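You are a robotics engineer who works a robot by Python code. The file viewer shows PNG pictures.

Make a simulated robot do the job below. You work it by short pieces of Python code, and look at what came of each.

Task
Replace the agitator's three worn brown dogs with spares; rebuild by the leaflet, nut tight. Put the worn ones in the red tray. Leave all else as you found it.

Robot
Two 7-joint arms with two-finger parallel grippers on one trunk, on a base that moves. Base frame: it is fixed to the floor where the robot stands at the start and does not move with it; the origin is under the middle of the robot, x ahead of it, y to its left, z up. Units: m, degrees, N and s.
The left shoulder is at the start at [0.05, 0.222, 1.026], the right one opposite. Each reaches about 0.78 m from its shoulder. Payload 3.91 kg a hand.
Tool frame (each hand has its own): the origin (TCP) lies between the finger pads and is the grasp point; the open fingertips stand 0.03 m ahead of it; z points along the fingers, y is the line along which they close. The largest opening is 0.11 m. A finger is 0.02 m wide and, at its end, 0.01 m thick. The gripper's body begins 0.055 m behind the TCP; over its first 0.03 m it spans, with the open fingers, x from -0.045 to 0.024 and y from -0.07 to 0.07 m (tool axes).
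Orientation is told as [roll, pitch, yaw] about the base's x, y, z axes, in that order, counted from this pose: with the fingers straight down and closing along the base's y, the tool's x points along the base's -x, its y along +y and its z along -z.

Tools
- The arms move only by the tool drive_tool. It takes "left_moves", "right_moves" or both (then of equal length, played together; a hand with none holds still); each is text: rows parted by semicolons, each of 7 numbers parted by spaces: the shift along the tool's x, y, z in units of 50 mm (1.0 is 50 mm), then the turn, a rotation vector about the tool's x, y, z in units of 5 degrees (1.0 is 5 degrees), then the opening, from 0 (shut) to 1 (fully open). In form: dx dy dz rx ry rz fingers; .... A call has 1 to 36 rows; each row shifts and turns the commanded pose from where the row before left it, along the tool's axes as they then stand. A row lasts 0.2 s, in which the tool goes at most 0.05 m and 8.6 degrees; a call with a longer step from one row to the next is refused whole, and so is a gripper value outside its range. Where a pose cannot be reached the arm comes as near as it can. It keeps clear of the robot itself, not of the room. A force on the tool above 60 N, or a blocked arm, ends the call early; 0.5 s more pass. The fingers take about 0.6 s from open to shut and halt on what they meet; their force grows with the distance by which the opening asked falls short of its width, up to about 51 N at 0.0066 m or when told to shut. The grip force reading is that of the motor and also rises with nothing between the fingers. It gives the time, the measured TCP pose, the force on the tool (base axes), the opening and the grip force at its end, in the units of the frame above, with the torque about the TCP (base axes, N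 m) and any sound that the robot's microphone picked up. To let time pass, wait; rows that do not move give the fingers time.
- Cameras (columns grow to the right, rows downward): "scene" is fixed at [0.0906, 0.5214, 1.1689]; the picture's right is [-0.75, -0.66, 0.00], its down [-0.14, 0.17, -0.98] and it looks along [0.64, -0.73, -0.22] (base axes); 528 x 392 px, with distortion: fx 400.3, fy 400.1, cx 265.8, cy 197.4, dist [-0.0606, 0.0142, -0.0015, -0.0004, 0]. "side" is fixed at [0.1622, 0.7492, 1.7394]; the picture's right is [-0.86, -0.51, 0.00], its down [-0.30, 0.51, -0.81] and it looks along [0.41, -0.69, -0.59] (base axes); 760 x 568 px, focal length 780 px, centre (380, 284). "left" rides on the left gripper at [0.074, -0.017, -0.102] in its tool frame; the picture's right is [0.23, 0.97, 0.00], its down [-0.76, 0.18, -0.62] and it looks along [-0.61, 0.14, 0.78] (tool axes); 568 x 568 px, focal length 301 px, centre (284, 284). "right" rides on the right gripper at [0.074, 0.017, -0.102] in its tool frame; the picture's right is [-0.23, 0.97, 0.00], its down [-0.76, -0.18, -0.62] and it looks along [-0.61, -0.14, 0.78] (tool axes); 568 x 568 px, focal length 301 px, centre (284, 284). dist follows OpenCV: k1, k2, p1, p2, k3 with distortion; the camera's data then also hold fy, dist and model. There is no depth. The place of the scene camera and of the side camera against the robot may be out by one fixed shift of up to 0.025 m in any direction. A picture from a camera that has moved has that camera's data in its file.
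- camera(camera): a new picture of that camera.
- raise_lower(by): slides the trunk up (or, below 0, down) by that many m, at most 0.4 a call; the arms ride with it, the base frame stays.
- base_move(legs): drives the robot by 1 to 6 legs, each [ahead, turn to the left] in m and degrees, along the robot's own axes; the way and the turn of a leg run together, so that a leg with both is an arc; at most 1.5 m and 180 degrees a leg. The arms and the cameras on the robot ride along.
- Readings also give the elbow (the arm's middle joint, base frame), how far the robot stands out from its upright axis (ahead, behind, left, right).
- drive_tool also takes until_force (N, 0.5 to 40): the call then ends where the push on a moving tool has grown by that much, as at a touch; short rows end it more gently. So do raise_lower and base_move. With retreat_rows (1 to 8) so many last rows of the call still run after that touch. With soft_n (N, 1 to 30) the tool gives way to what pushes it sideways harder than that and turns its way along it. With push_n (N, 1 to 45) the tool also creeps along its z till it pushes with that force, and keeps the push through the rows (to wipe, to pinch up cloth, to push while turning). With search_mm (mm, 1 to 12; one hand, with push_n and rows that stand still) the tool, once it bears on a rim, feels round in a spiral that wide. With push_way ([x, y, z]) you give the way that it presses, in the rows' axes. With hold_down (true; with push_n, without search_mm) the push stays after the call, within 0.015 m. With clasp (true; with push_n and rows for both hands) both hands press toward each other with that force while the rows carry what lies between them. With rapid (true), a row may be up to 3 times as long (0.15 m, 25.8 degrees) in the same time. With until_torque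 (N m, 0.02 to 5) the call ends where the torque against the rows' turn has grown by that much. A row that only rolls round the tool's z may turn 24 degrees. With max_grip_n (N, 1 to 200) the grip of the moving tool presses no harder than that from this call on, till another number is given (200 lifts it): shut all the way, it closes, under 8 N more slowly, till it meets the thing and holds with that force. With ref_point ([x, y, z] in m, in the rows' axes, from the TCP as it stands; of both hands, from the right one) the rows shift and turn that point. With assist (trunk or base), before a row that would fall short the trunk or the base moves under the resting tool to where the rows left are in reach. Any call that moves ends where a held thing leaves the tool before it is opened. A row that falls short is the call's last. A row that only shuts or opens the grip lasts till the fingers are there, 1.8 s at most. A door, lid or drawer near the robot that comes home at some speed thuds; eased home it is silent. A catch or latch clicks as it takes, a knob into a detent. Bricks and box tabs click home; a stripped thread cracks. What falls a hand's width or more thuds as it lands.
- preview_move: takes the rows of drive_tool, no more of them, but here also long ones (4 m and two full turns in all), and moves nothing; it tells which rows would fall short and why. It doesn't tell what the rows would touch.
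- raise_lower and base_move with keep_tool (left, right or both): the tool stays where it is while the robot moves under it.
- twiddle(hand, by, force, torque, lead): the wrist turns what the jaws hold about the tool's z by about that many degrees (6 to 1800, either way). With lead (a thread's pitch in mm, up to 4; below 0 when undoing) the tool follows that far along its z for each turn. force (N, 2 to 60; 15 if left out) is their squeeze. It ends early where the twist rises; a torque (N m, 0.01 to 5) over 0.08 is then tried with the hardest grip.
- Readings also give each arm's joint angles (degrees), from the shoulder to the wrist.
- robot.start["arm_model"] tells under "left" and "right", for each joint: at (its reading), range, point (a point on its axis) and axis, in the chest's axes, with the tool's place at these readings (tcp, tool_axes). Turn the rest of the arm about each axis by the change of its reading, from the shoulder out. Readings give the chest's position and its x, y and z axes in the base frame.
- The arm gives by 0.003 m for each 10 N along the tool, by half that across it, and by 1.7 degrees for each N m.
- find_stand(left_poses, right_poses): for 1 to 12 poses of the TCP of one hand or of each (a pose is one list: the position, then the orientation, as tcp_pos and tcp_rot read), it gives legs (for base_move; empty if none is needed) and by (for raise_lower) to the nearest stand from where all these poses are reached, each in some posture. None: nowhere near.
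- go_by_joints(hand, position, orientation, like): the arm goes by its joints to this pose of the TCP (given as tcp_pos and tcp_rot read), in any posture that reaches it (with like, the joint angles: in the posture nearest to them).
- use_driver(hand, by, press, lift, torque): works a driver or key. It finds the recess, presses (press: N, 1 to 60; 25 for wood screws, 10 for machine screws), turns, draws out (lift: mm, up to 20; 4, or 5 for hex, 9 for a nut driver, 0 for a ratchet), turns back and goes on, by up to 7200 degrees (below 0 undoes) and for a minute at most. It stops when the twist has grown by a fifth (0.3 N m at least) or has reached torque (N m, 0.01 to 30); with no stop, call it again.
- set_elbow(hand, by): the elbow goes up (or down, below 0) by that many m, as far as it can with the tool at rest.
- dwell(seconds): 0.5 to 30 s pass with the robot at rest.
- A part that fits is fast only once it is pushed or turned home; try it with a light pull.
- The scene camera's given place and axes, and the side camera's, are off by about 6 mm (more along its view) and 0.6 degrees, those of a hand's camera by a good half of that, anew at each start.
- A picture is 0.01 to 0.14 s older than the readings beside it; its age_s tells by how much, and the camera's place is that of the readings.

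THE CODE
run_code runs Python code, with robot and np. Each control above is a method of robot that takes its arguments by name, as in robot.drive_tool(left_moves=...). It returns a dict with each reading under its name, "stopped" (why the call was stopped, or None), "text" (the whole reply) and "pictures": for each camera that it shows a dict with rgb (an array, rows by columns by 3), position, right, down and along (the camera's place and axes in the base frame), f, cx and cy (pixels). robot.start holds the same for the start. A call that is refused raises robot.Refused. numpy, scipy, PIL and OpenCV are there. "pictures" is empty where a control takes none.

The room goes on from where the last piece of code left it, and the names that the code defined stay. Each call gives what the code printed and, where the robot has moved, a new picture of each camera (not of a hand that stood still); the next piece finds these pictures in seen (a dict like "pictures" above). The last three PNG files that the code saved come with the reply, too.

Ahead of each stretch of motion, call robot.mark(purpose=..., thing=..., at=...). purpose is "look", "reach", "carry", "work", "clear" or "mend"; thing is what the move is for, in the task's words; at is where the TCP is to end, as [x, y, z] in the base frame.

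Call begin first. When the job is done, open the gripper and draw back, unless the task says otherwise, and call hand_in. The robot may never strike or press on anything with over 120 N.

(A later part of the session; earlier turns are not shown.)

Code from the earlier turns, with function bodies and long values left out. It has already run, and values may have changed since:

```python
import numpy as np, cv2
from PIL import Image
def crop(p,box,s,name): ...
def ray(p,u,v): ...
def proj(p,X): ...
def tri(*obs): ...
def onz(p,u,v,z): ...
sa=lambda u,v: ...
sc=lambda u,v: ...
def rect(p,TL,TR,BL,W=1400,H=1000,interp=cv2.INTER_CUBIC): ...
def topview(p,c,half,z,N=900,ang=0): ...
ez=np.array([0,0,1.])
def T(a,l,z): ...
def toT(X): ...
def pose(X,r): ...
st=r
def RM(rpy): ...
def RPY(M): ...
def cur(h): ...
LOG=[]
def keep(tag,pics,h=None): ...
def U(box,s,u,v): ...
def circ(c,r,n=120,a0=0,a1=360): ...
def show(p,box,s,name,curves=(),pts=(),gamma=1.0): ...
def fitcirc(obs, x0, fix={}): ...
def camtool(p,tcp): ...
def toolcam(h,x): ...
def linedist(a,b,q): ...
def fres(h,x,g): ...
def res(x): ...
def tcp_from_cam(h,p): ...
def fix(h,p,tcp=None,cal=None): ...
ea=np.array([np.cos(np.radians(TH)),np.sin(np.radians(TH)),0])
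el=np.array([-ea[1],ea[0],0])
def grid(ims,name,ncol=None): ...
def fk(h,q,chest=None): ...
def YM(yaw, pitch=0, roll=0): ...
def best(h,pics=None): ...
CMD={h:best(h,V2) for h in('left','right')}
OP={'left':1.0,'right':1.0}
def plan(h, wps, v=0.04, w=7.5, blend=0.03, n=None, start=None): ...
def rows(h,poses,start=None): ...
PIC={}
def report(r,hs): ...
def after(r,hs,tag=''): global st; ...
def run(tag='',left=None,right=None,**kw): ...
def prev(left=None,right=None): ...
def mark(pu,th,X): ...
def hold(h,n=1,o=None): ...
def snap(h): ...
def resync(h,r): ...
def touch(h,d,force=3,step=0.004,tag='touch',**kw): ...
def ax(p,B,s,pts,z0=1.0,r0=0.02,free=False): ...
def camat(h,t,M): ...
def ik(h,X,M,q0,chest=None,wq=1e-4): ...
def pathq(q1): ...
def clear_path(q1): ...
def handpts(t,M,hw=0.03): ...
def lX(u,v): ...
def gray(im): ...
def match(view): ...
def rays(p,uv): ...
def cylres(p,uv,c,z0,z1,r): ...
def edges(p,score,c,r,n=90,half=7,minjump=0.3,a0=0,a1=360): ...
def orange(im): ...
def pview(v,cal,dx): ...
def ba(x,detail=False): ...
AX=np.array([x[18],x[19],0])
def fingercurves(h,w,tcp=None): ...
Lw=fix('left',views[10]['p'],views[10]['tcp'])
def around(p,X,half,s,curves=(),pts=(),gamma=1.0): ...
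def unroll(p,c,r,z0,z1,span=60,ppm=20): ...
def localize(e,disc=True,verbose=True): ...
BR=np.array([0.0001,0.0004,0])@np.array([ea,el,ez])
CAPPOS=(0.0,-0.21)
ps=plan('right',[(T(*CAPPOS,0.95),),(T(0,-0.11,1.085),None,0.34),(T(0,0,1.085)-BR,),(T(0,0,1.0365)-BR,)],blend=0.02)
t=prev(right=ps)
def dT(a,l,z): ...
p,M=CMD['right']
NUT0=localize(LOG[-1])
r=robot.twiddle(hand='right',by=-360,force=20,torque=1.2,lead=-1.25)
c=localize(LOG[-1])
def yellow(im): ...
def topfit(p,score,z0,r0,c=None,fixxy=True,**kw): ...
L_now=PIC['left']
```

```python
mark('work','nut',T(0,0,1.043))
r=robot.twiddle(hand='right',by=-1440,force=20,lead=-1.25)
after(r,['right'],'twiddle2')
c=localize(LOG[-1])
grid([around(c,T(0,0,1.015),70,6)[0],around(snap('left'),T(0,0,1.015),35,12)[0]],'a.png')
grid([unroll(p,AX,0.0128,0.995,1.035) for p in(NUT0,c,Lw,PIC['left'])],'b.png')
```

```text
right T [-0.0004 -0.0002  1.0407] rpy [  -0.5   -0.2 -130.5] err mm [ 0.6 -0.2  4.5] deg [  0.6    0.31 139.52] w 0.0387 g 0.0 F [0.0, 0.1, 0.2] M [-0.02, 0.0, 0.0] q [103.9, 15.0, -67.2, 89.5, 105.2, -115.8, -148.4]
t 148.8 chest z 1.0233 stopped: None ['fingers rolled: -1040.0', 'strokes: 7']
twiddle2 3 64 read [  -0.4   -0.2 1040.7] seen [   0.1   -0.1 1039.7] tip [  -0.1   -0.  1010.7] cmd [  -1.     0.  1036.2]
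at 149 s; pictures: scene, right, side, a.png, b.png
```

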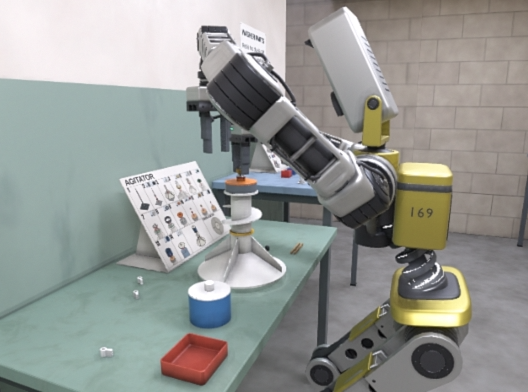

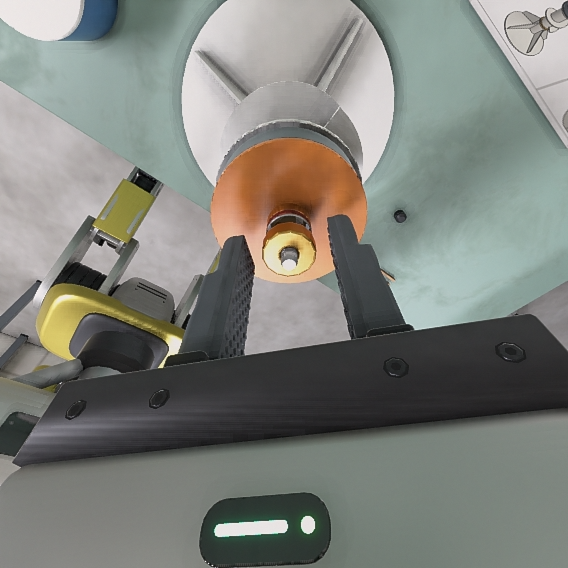

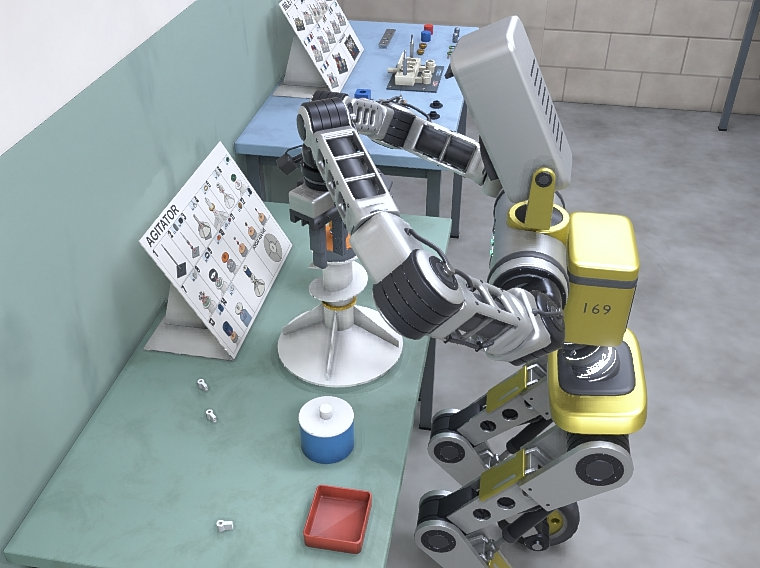

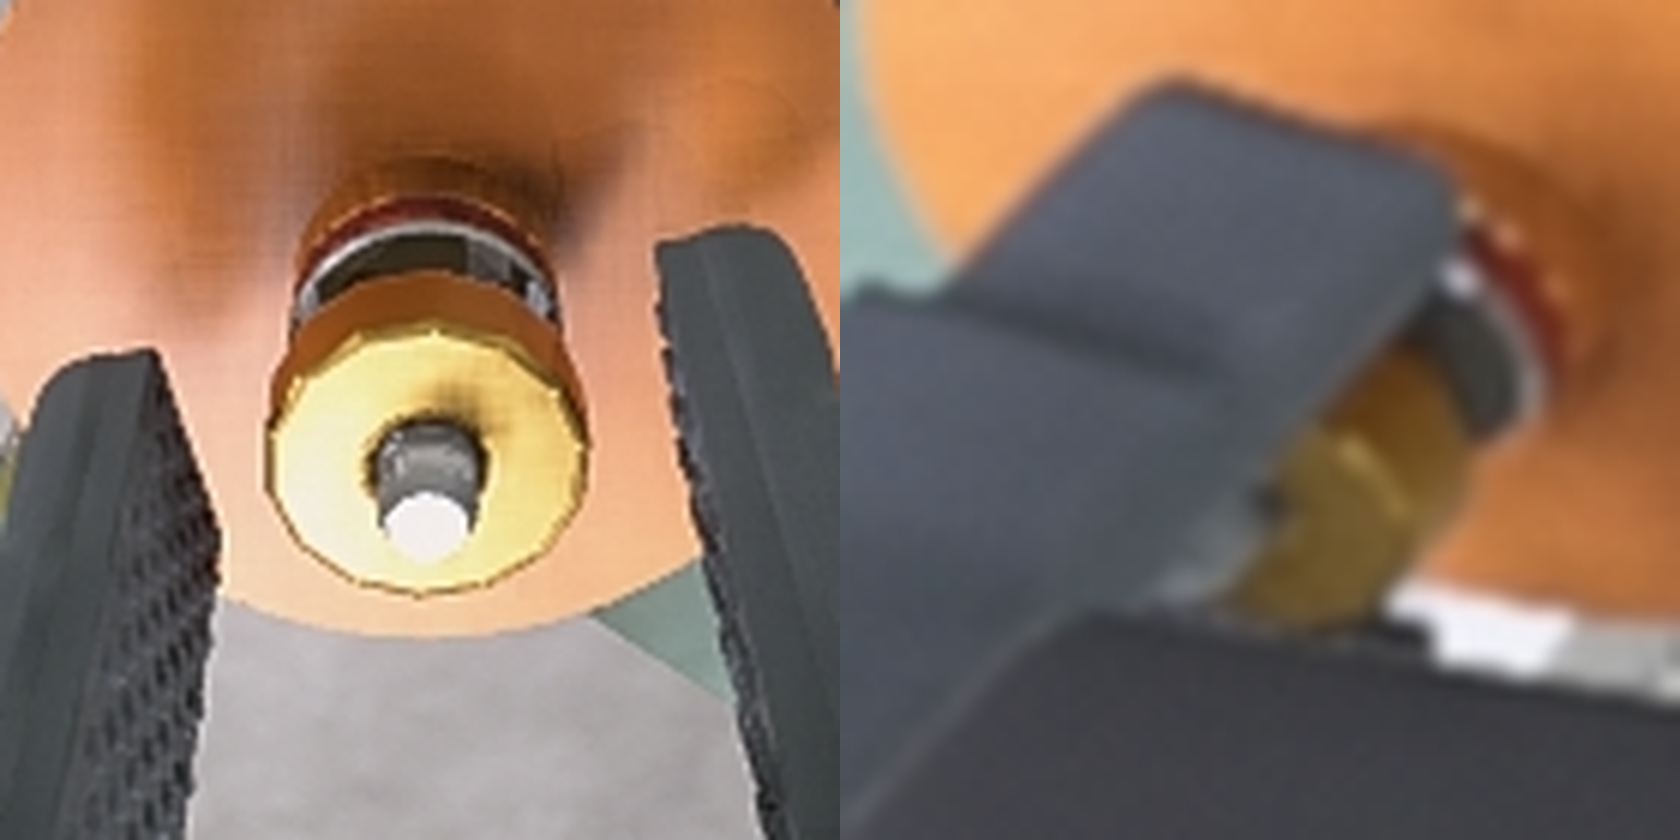

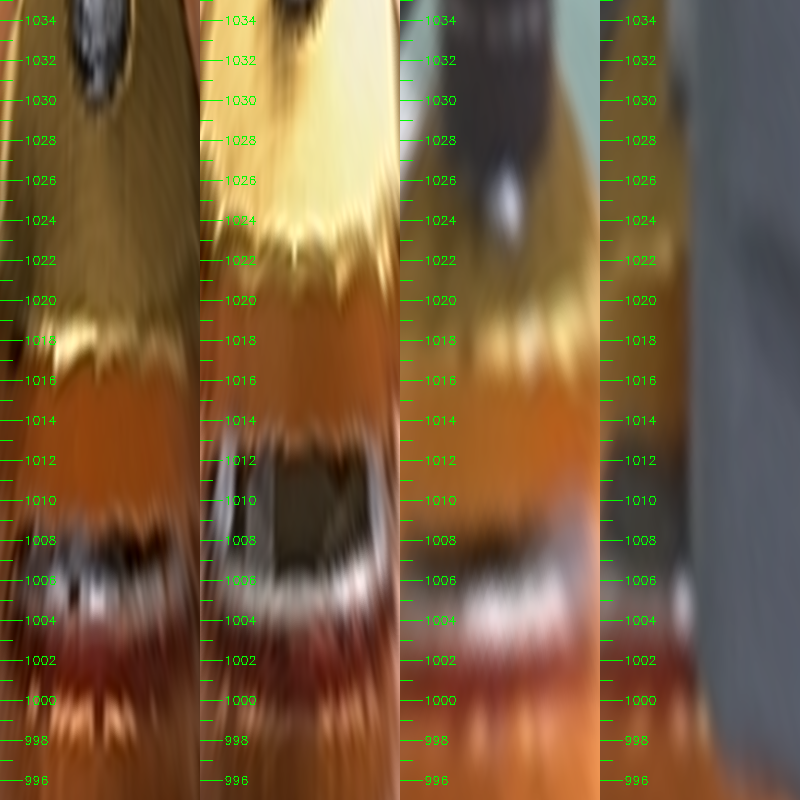

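```python
mark('work','nut',T(0,0,1.043))
r=robot.raise_lower(by=0.08,keep_tool='both')
CMD['right']=(T(0,0,1.040),YM(229.5))
after(r,['left','right'],'trunk up')
c=localize(LOG[-1])
```

```text
left T [-0.0427  0.2208  1.1193] rpy [ -0.1  -0.1 -27.8] err mm [-1.6  0.3 -0.7] deg [-0.15 -0.07  0.16] w 0.0339 g 0.2 F [-0.1, 0.3, 0.8] M [-0.03, -0.02, 0.0] q [137.4, 48.1, -105.7, 110.8, -54.0, 98.3, -147.1]
right T [-0.0001 -0.0002  1.0402] rpy [  -0.4   -0.3 -130.5] err mm [-0.1 -0.2  0.2] deg [-0.12  0.5   0.01] w 0.0387 g 0.0 F [0.0, 0.0, -0.1] M [0.0, 0.02, 0.03] q [95.8, 18.6, -72.7, 98.6, 99.1, -108.0, -146.9]
t 150.6 chest z 1.1035 stopped: None []
trunk up 3 67 read [  -0.1   -0.2 1040.2] seen [   0.1   -0.2 1038.9] tip [  -0.1   -0.2 1009.9] cmd [   0.    0. 1040.]
at 151 s; pictures: scene, side
```

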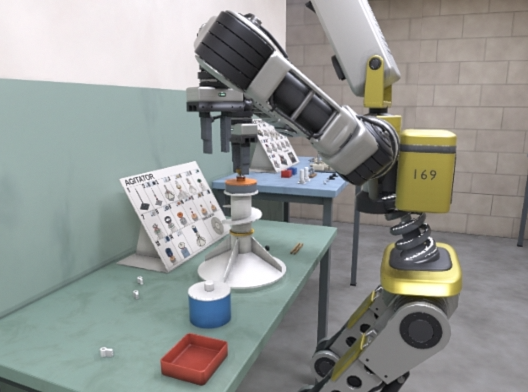

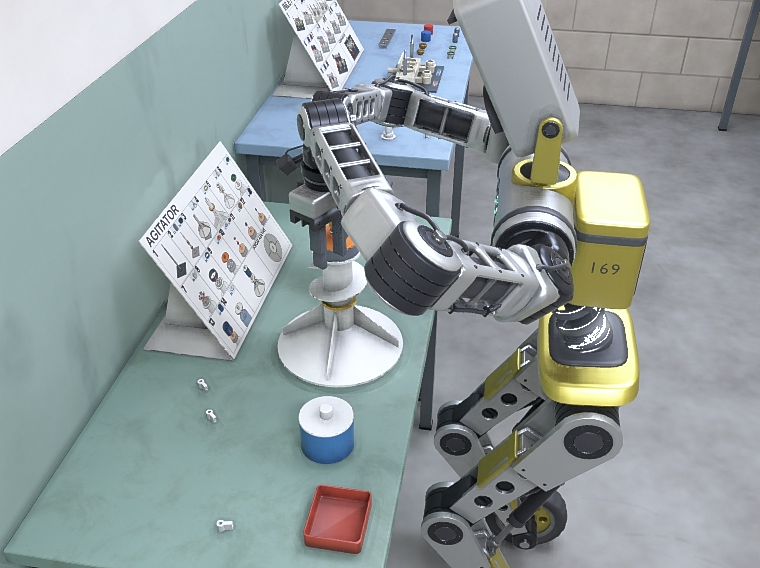

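```python
r=robot.twiddle(hand='right',by=-1080,force=20,lead=-1.25)
after(r,['right'],'twiddle3')
c=localize(LOG[-1])
grid([around(c,T(0,0,1.02),70,6)[0],around(snap('left'),T(0,0,1.015),35,12)[0]],'a.png')
grid([unroll(p,AX,0.0128,0.995,1.04) for p in(NUT0,c,Lw,PIC['left'])],'b.png')
```

```text
right T [0.001  0.0006 1.0464] rpy [  -0.4   -0.2 -130.4] err mm [1.  0.6 6.4] deg [-0.1   0.42  0.06] w 0.0251 g 19.5 F [0.0, -0.6, 0.0] M [0.03, 0.0, 0.0] q [98.0, 18.3, -73.3, 97.3, 100.9, -107.8, -147.4]
t 179.1 chest z 1.0999 stopped: it has come off its thread and is still held ['fingers rolled: -360.0', 'strokes: 3', 'stopped: it has come off its thread and is still held']
twiddle3 4 64 read [   1.     0.6 1046.4] seen [   0.8    0.7 1045.8] tip [   0.6    0.7 1016.8] cmd [   0.    0. 1040.]
at 179 s; pictures: scene, right, side, a.png, b.png
```

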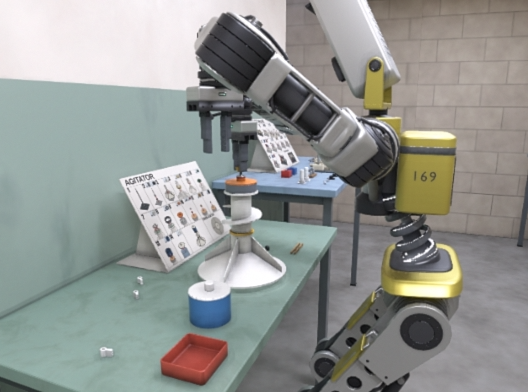

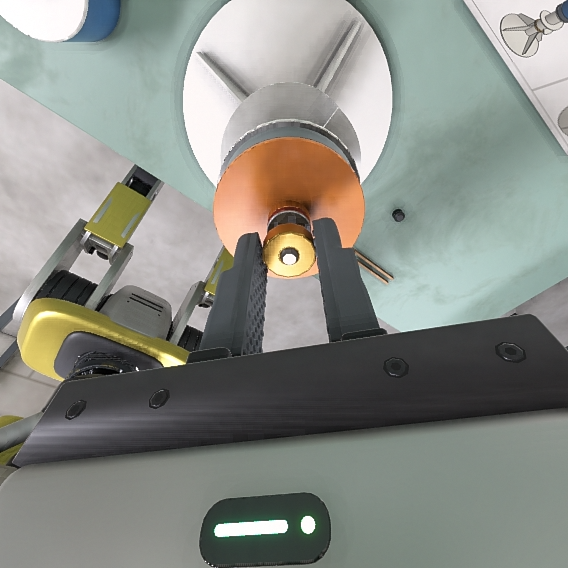

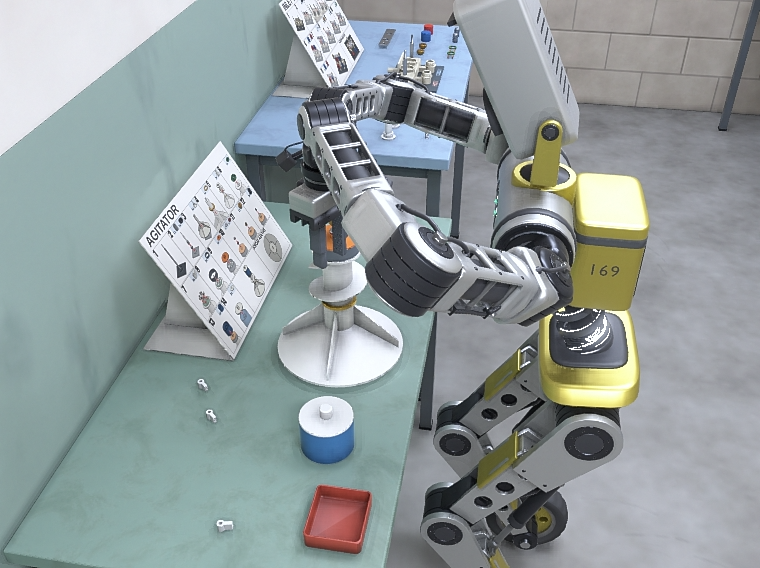

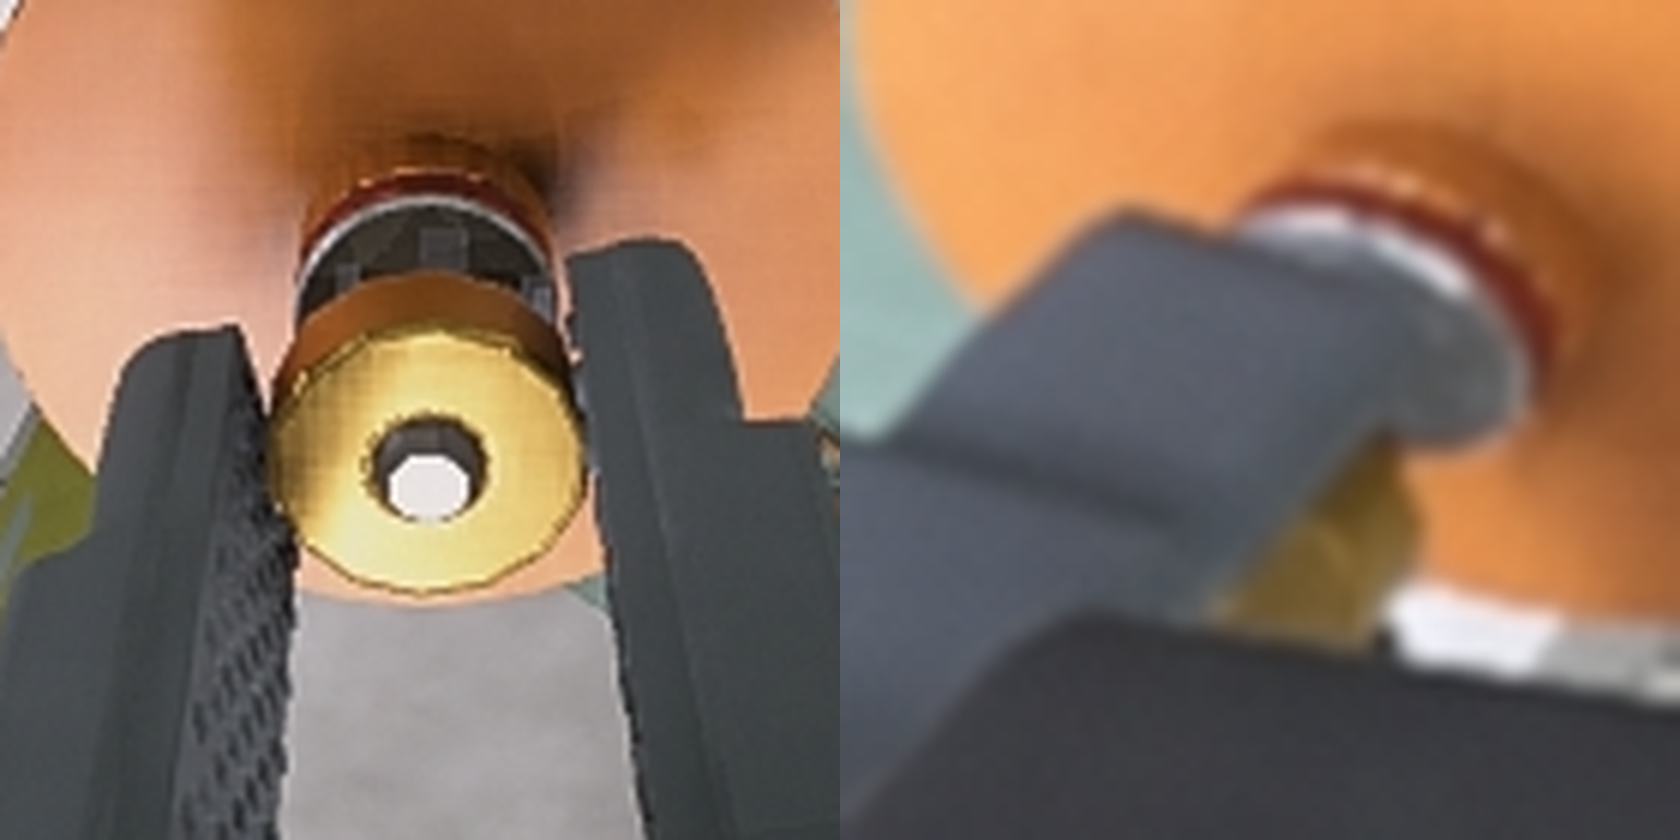

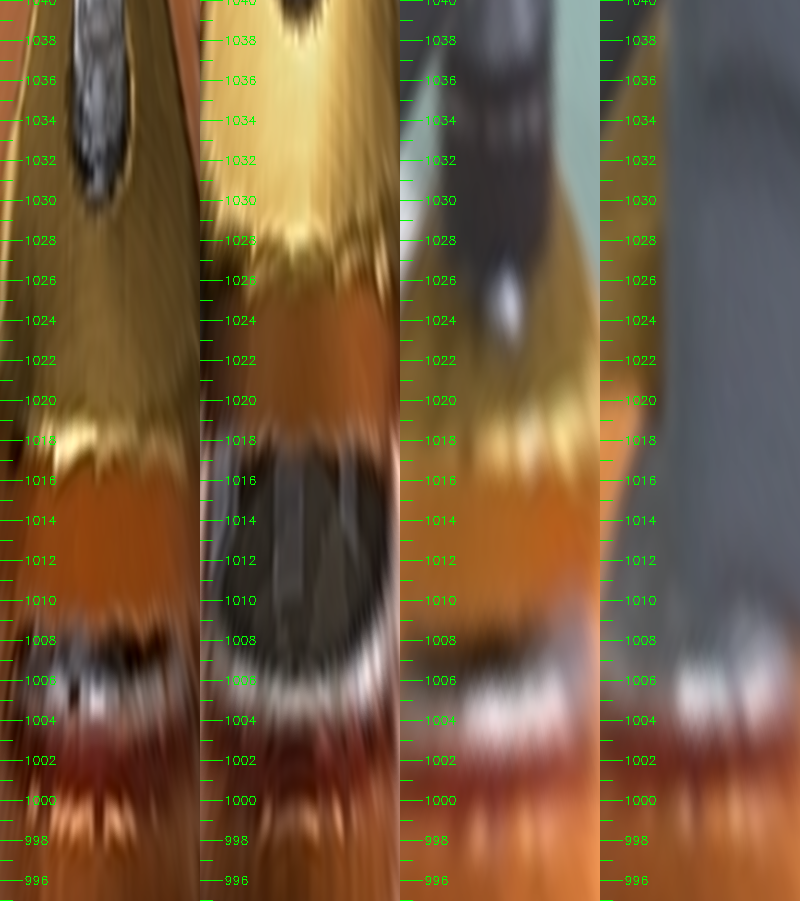

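```python
CMD['right']=(T(0.0003,0.0003,1.046),YM(229.6))
NUTPOS=(0.0,-0.275)
mark('carry','nut',T(*NUTPOS,0.753))
p,M=CMD['right']
r=run('nut up',right=plan('right',[(p+0.028*ez,)],v=0.008),until_force=10)
assert not r['stopped']
ps=plan('right',[(T(0,-0.12,1.08),YM(180)),(T(*NUTPOS,0.96),YM(120)),(T(*NUTPOS,0.762),YM(90))],w=8.0)
t=prev(right=ps); assert t.startswith('every row')
r=run('nut over table',right=ps)
Lb=snap('left')
grid([around(PIC['right'],CMD['right'][0]-0.025*ez,50,8)[0],around(Lb,T(0,0,1.01),35,12)[0]],'a.png')
```

```text
right T [0.0002 0.0001 1.0744] rpy [  -0.4   -0.2 -130.4] err mm [-0.1 -0.2  0.4] deg [-0.09  0.43 -0.03] w 0.0312 g 0.0 F [0.3, -0.1, 0.1] M [0.0, 0.01, 0.03] q [106.1, 18.7, -78.3, 94.7, 107.6, -105.0, -149.4]
t 180.8 chest z 1.1001 stopped: None ["right joints allow a turn about the tool's z of: [360.0, -20.0]"]
every row is in reach
right T [-0.0032 -0.2743  0.761 ] rpy [ 0.7 -0.1 90.1] err mm [-3.2  0.7 -1. ] deg [-0.19  0.67  0.09] w 0.0312 g 0.1 F [0.0, -0.3, -0.8] M [0.03, 0.02, -0.01] q [80.2, 63.9, -107.3, 107.0, 78.0, -67.0, -43.7]
t 185.4 chest z 1.1001 stopped: None ["right joints allow a turn about the tool's z of: [210.0, -130.0]"]
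at 185 s; pictures: scene, right, side, a.png
```

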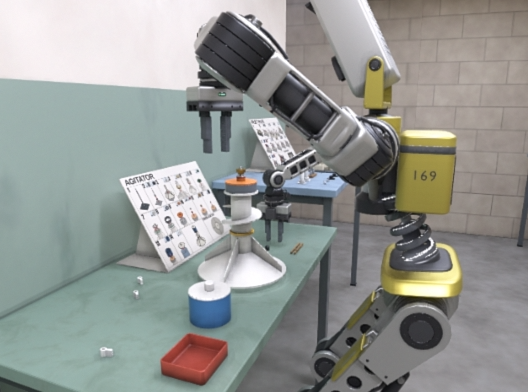

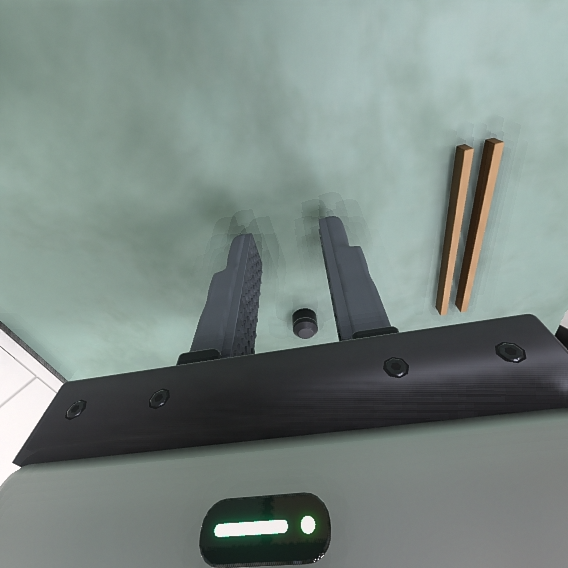

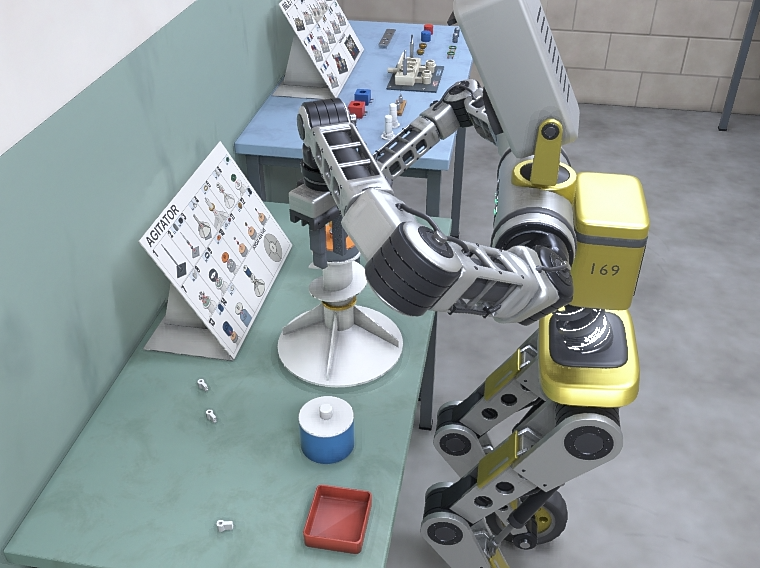

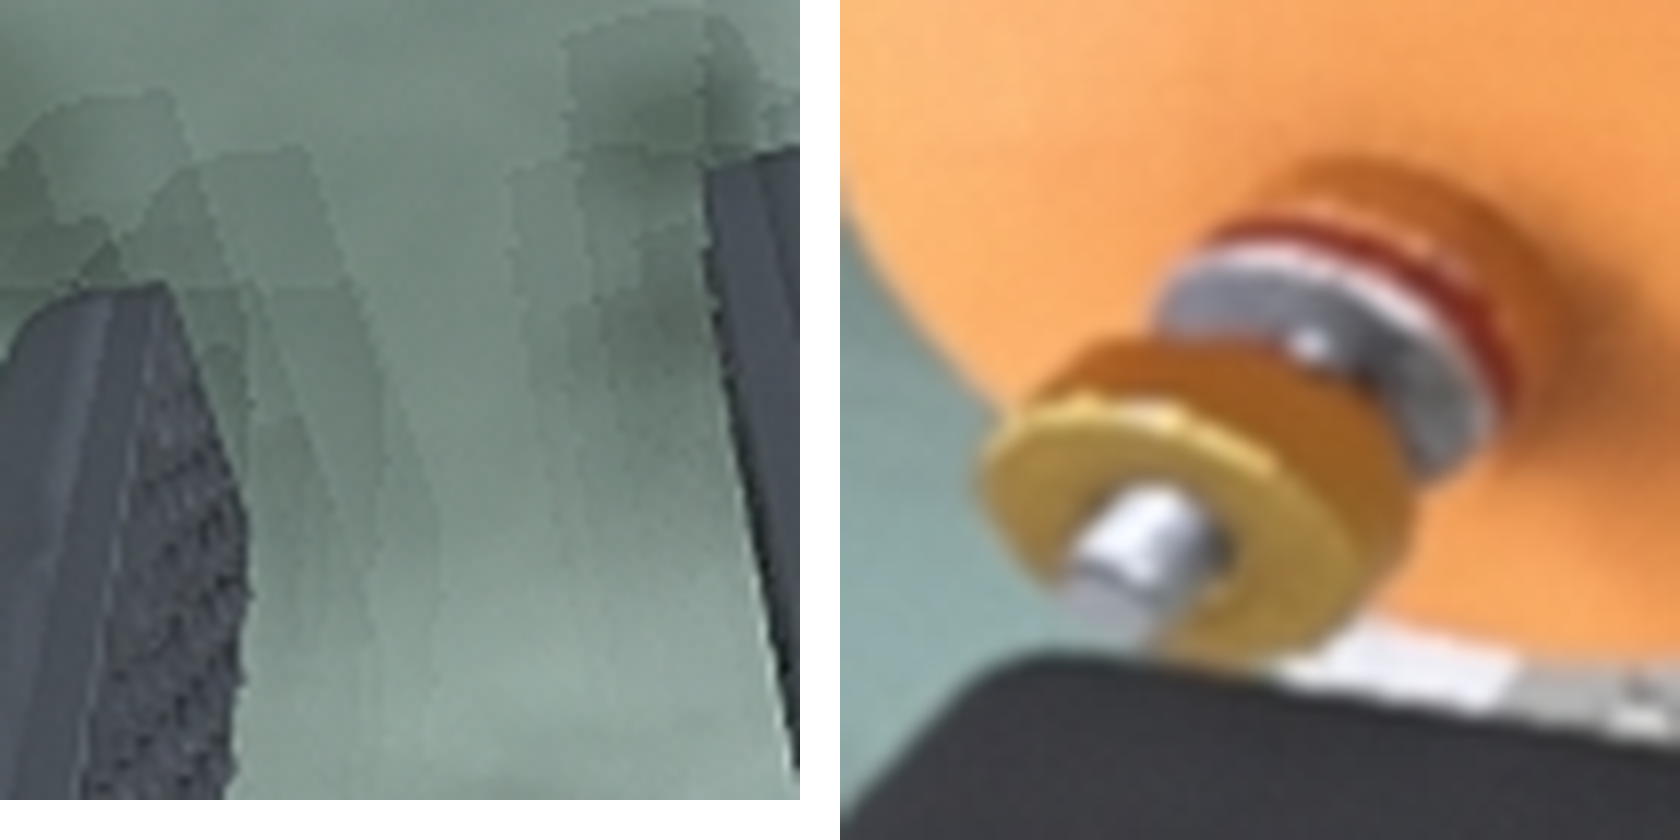

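```python
def resync(h,c=None):
    CMD[h]=(c or PIC[h])['tcp']
resync('right')
mark('mend','nut',T(0,0,1.041))
ps=plan('right',[(T(0,-0.25,0.95),YM(90)),(T(0,-0.11,1.088),None,0.33),(T(0,0,1.088),),(T(0,0,1.041),)],blend=0.02)
t=prev(right=ps); assert t.startswith('every row')
r=run('at nut again',right=ps)
c=localize(LOG[-1])
grid([around(c,T(0,0,1.02),70,6,fingercurves('right',st['right_gripper_width'],c['tcp']))[0],unroll(c,AX,0.0128,0.995,1.035),unroll(NUT0,AX,0.0128,0.995,1.035)],'a.png')
```

```text
every row is in reach
right T [ 0.0002 -0.001   1.0416] rpy [-0.2 -0.1 89.8] err mm [ 0.2 -1.   0.6] deg [ 0.17 -0.18 -0.19] w 0.0359 g 0.0 F [-0.2, -0.1, 0.0] M [0.01, -0.02, 0.0] q [110.4, 20.7, -89.4, 98.6, 109.9, -94.6, -10.9]
t 188.8 chest z 1.1007 stopped: None ["right joints allow a turn about the tool's z of: [220.0, -160.0]"]
at nut again 22 72 read [   0.2   -1.  1041.6] seen [   1.2   -0.4 1041.3] tip [   1.4   -0.4 1012.3] cmd [   0.    0. 1041.]
at 189 s; pictures: scene, right, side
```

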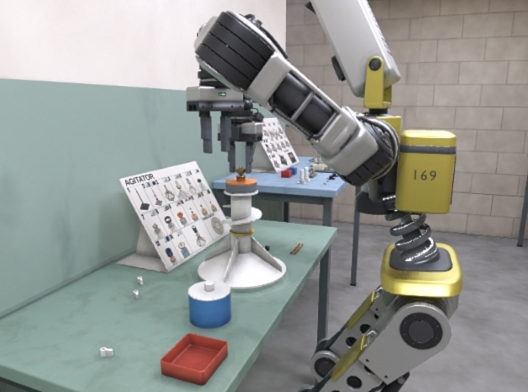

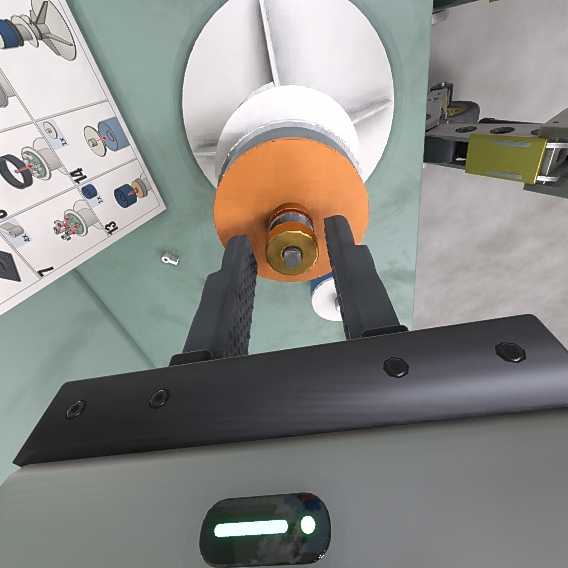

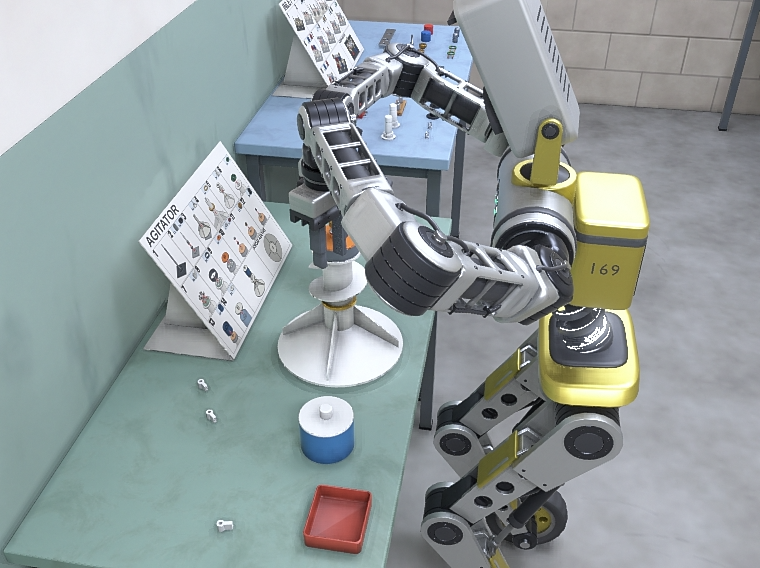

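```python
def grid(ims,name,ncol=None):
    ncol=ncol or len(ims);rows_=[]
    for k in range(0,len(ims),ncol):
        rr=ims[k:k+ncol];H=max(i.shape[0] for i in rr)
        rows_.append(np.hstack([np.pad(i,((0,H-i.shape[0]),(0,0),(0,0)),constant_values=255) for i in rr]))
    W=max(i.shape[1] for i in rows_);im=Image.fromarray(np.vstack([np.pad(i,((0,0),(0,W-i.shape[1]),(0,0)),constant_values=255) for i in rows_]))
    assert max(im.size)<=1800 or print('too big',im.size) is None
    im.save(name)
def grip(h,force,d=None,pre=None,tag='grip',lo=0.001):
    p,M=CMD[h];ps=[]
    if d is not None: p=p+d; ps.append((p,M,OP[h] if pre is None else pre))
    ps.append((p,M,0.0));r=run(tag,**{h:ps},max_grip_n=force)
    assert r[h+'_gripper_width']>lo and r[h+'_grasp_force']>0.5*min(force,45),'no grip'
    return r
def held(h,w,tol=0.0012): assert abs(st[h+'_gripper_width']-w)<tol and st[h+'_grasp_force']>2,'grip changed'
resync('right',c)
grip('right',20,T(0,0,1.041)-CMD['right'][0],0.28,'grip nut')
NUTG=localize(LOG[-1]);wn=st['right_gripper_width']
mark('carry','nut',T(*NUTPOS,0.753))
p,M=CMD['right']
r=run('nut up',right=plan('right',[(p+0.032*ez,)],v=0.008),until_force=10)
held('right',wn)
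grid([around(NUTG,T(0,0,1.02),60,6)[0],around(PIC['right'],T(0,0,1.04),60,6)[0],unroll(NUTG,AX,0.0128,0.995,1.03)],'a.png')
```

```text
right T [-0.0006 -0.0008  1.0414] rpy [-0.3 -0.2 89.8] err mm [-0.6 -0.8  0.4] deg [ 0.01  0.06 -0.08] w 0.0251 g 16.3 F [-0.3, 0.2, -0.3] M [-0.04, -0.04, -0.01] q [110.4, 20.8, -89.4, 98.9, 109.9, -94.5, -10.5]
t 189.9 chest z 1.1007 stopped: None ["right joints allow a turn about the tool's z of: [220.0, -160.0]"]
grip nut 22 73 read [  -0.6   -0.8 1041.4] seen [  -0.1   -0.4 1041.3] tip [   0.1   -0.3 1012.3] cmd [   0.    0. 1041.]
right T [-0.0002  0.0001  1.0732] rpy [-0.3 -0.1 89.7] err mm [-0.2  0.1  0.2] deg [-0.03  0.02 -0.14] w 0.0251 g 16.0 F [0.0, 0.3, -0.6] M [0.03, -0.01, 0.01] q [113.7, 20.0, -87.9, 95.9, 113.1, -97.4, -11.7]
t 191.8 chest z 1.101 stopped: None ["right joints allow a turn about the tool's z of: [220.0, -160.0]"]
at 192 s; pictures: scene, right, side, a.png
```

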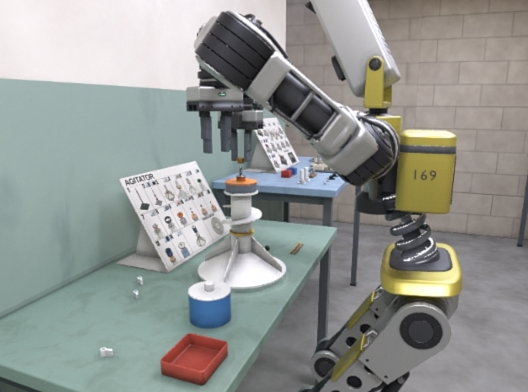

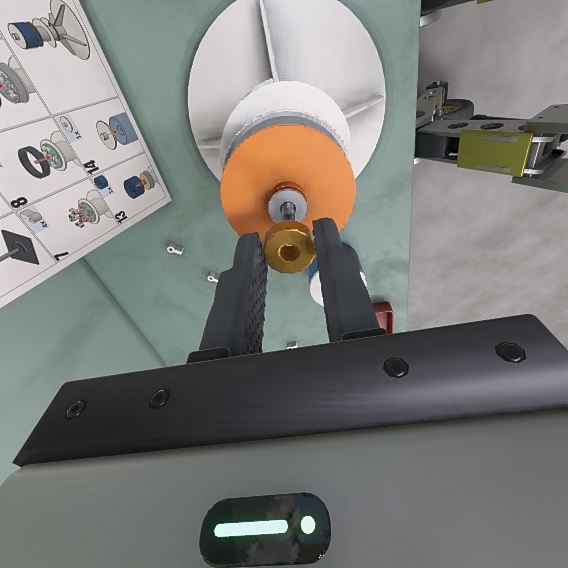

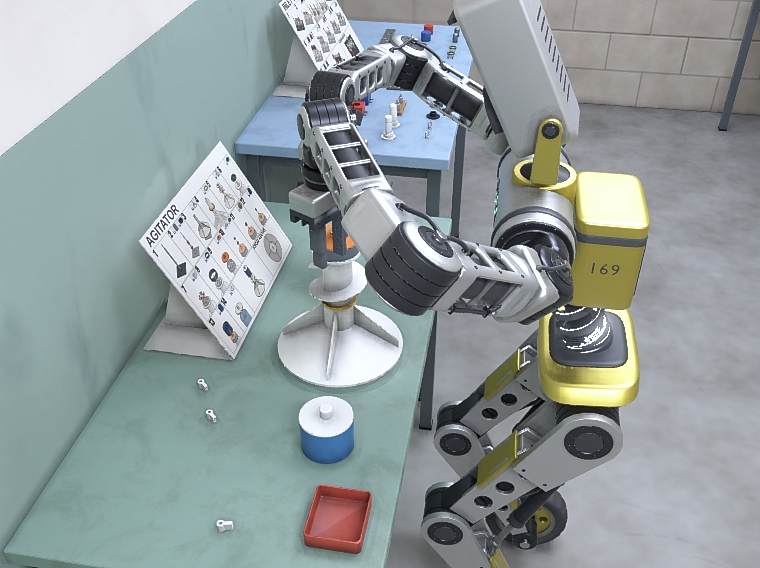

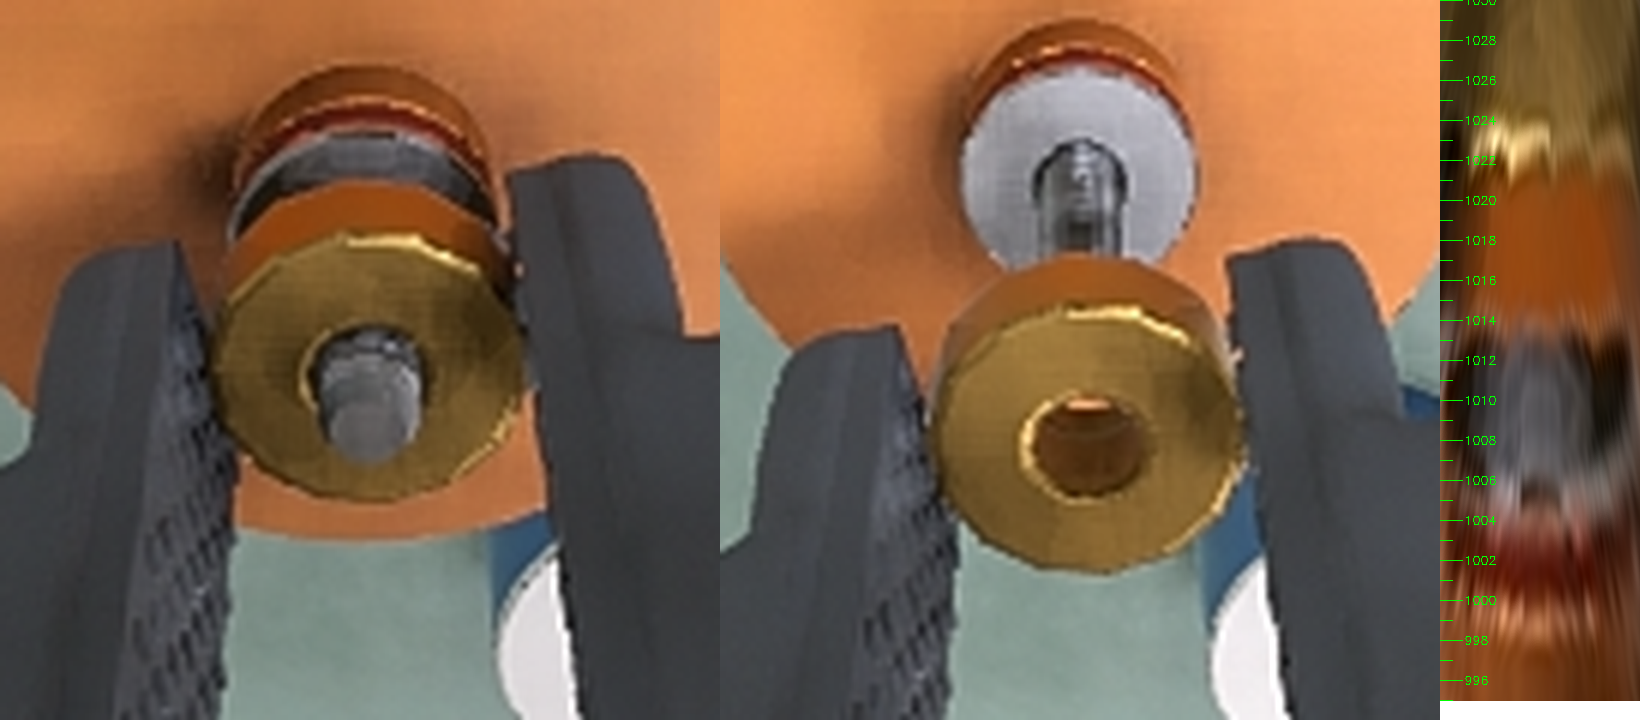

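```python
NUTUP=localize(LOG[-1])
ps=plan('right',[(T(0,-0.12,1.078),YM(90)),(T(*NUTPOS,0.95),),(T(*NUTPOS,0.760),)])
r=run('nut over table',right=ps);held('right',wn)
r=touch('right',(0,0,-0.013),2.5,0.002,tag='nut down')
NUTSET=CMD['right'];RAILV=PIC['right']
show(RAILV,(420,110,540,340),4,'a.png')
```

```text
nut up 26 64 read [  -0.2    0.1 1073.2] seen [  -0.4   -0.2 1072.7] tip [  -0.3   -0.1 1043.7] cmd [   0.    0. 1073.]
right T [-0.0016 -0.2742  0.7596] rpy [ 0.   0.2 89.9] err mm [-1.6  0.8 -0.4] deg [-0.23 -0.06 -0.12] w 0.0251 g 16.3 F [0.2, 0.2, -0.2] M [0.0, 0.0, 0.03] q [80.3, 64.0, -107.5, 107.3, 77.2, -66.7, -43.0]
t 195.2 chest z 1.0996 stopped: None ["right joints allow a turn about the tool's z of: [210.0, -130.0]"]
right T [-0.0001 -0.2751  0.7549] rpy [ 0.   0.2 89.9] err mm [-0.1 -0.1  7.9] deg [-0.19 -0.05 -0.09] w 0.0251 g 15.6 F [0.6, -0.1, 0.1] M [0.01, 0.02, -0.01] q [79.6, 63.6, -107.5, 106.5, 76.9, -66.0, -43.2]
t 196.7 chest z 1.0996 stopped: stopped in row 5 (right hand): the force on the tool changed by as much as was asked; the commanded pose now lies on the row's line, as far along as the tool got ["right joints allow a turn about the tool's z of: [210.0, -130.0]", "stopped in row 5 (right hand): the force on the tool changed by as much as was asked; the commanded pose now lies on the row's line, as far along as the tool got"]
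at 197 s; pictures: scene, right, side, a.png
```

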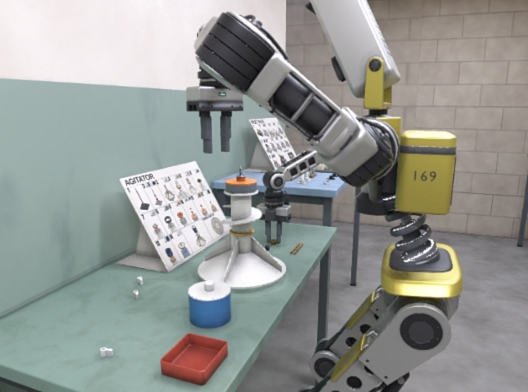

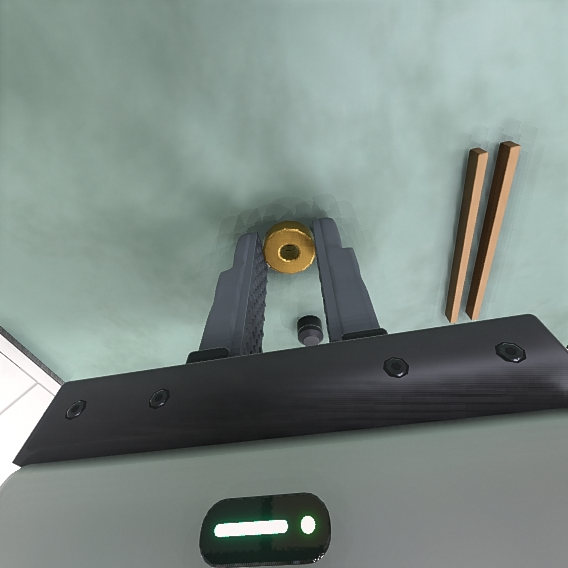

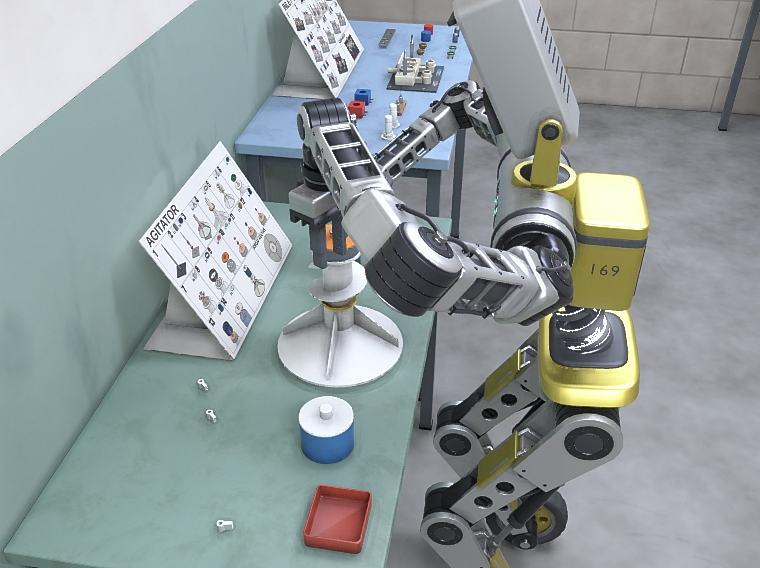

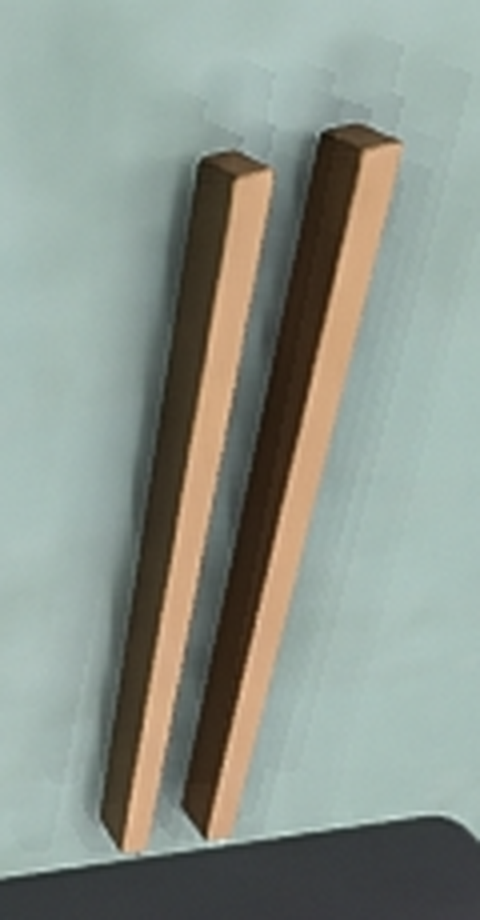

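```python
ec=[e for e in LOG if e['tag']=='cap down'][0];Pc=fix('right',ec['p'],ec['tcp'])
show(Pc,(450,170,530,250),10,'a.png')
B=(420,110)
for n,q in dict(in_top_far_l=(233,176),in_top_far_r=(272,168),out_top_far_l=(360,149),out_top_far_r=(402,141),in_near_l=(124,852),in_near_r=(146,850),out_near_l=(208,841),out_near_r=(229,838)).items():
    print(n,[toT(onz(RAILV,*U(B,4,*q),z)) for z in(0.724,0.726,0.728)])
for n,q in dict(in_bot_far=(200,158),out_bot_far=(320,131),in_bot_near=(102,818),out_bot_near=(184,806)).items():
    print(n,[toT(onz(RAILV,*U(B,4,*q),z)) for z in(0.718,0.720)])
```

```text
in_top_far_l [array([-0.0859, -0.2984,  0.724 ]), array([-0.0848, -0.2993,  0.726 ]), array([-0.0837, -0.3   ,  0.728 ])]
in_top_far_r [array([-0.0897, -0.2984,  0.724 ]), array([-0.0886, -0.2992,  0.726 ]), array([-0.0875, -0.3   ,  0.728 ])]
out_top_far_l [array([-0.0982, -0.2983,  0.724 ]), array([-0.0969, -0.2991,  0.726 ]), array([-0.0956, -0.3   ,  0.728 ])]
out_top_far_r [array([-0.1022, -0.2982,  0.724 ]), array([-0.1008, -0.299 ,  0.726 ]), array([-0.0995, -0.2998,  0.728 ])]
in_near_l [array([-0.086 , -0.1959,  0.724 ]), array([-0.0849, -0.1982,  0.726 ]), array([-0.0838, -0.2006,  0.728 ])]
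in_near_r [array([-0.0893, -0.1956,  0.724 ]), array([-0.0882, -0.198 ,  0.726 ]), array([-0.087 , -0.2003,  0.728 ])]
out_near_l [array([-0.0984, -0.1955,  0.724 ]), array([-0.0971, -0.1978,  0.726 ]), array([-0.0958, -0.2003,  0.728 ])]
out_near_r [array([-0.1014, -0.1954,  0.724 ]), array([-0.1001, -0.1979,  0.726 ]), array([-0.0988, -0.2002,  0.728 ])]
in_bot_far [array([-0.0854, -0.2988,  0.718 ]), array([-0.0843, -0.2996,  0.72  ])]
out_bot_far [array([-0.0974, -0.2988,  0.718 ]), array([-0.0962, -0.2996,  0.72  ])]
in_bot_near [array([-0.0849, -0.1977,  0.718 ]), array([-0.084 , -0.1999,  0.72  ])]
out_bot_near [array([-0.0973, -0.1975,  0.718 ]), array([-0.0961, -0.1997,  0.72  ])]
at 197 s; pictures: a.png
```

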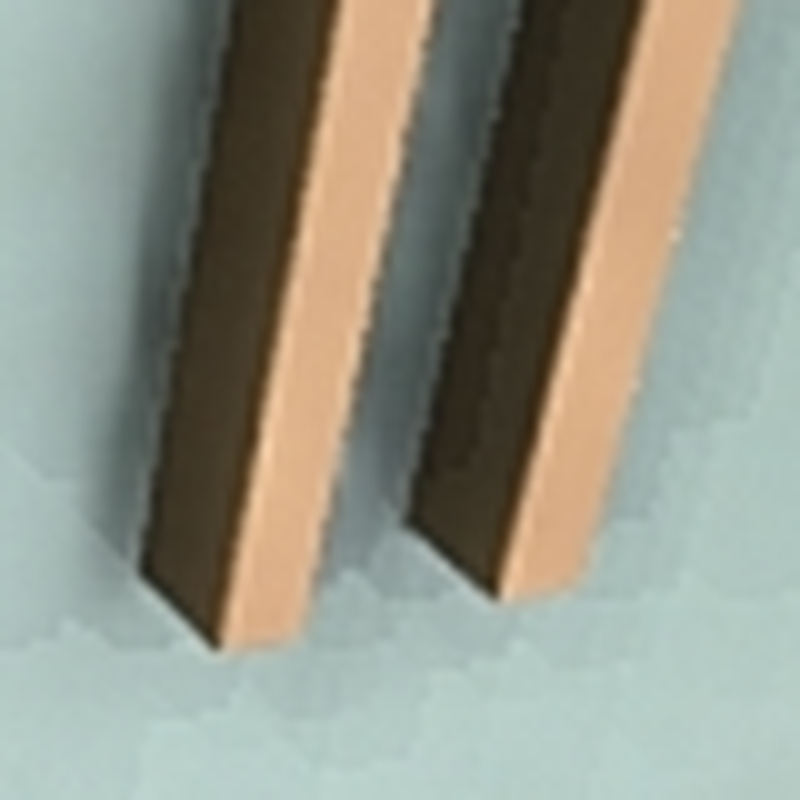

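```python
for n,q in dict(in_l=(221,650),in_r=(298,642),out_l=(500,602),out_r=(578,590)).items(): print(n,toT(onz(Pc,*U((450,170),10,*q),0.7275)))
Lb=snap('left')
cv=[circ(T(0,0,z),r_) for z,r_ in[(1.002,0.011),(0.997,0.012),(1.030,0.003)]]
grid([around(NUTUP,T(0,0,1.004),30,12,cv)[0],around(Lb,T(0,0,1.012),30,12,cv)[0]],'a.png')
grid([unroll(p,AX,r_,0.986,1.01) for p in(NUTUP,Lb) for r_ in(0.0105,0.011,0.012)],'b.png')
```

```text
in_l [-0.0838 -0.2     0.7275]
in_r [-0.0872 -0.1996  0.7275]
out_l [-0.0958 -0.1997  0.7275]
out_r [-0.0991 -0.1995  0.7275]
at 197 s; pictures: a.png, b.png
```

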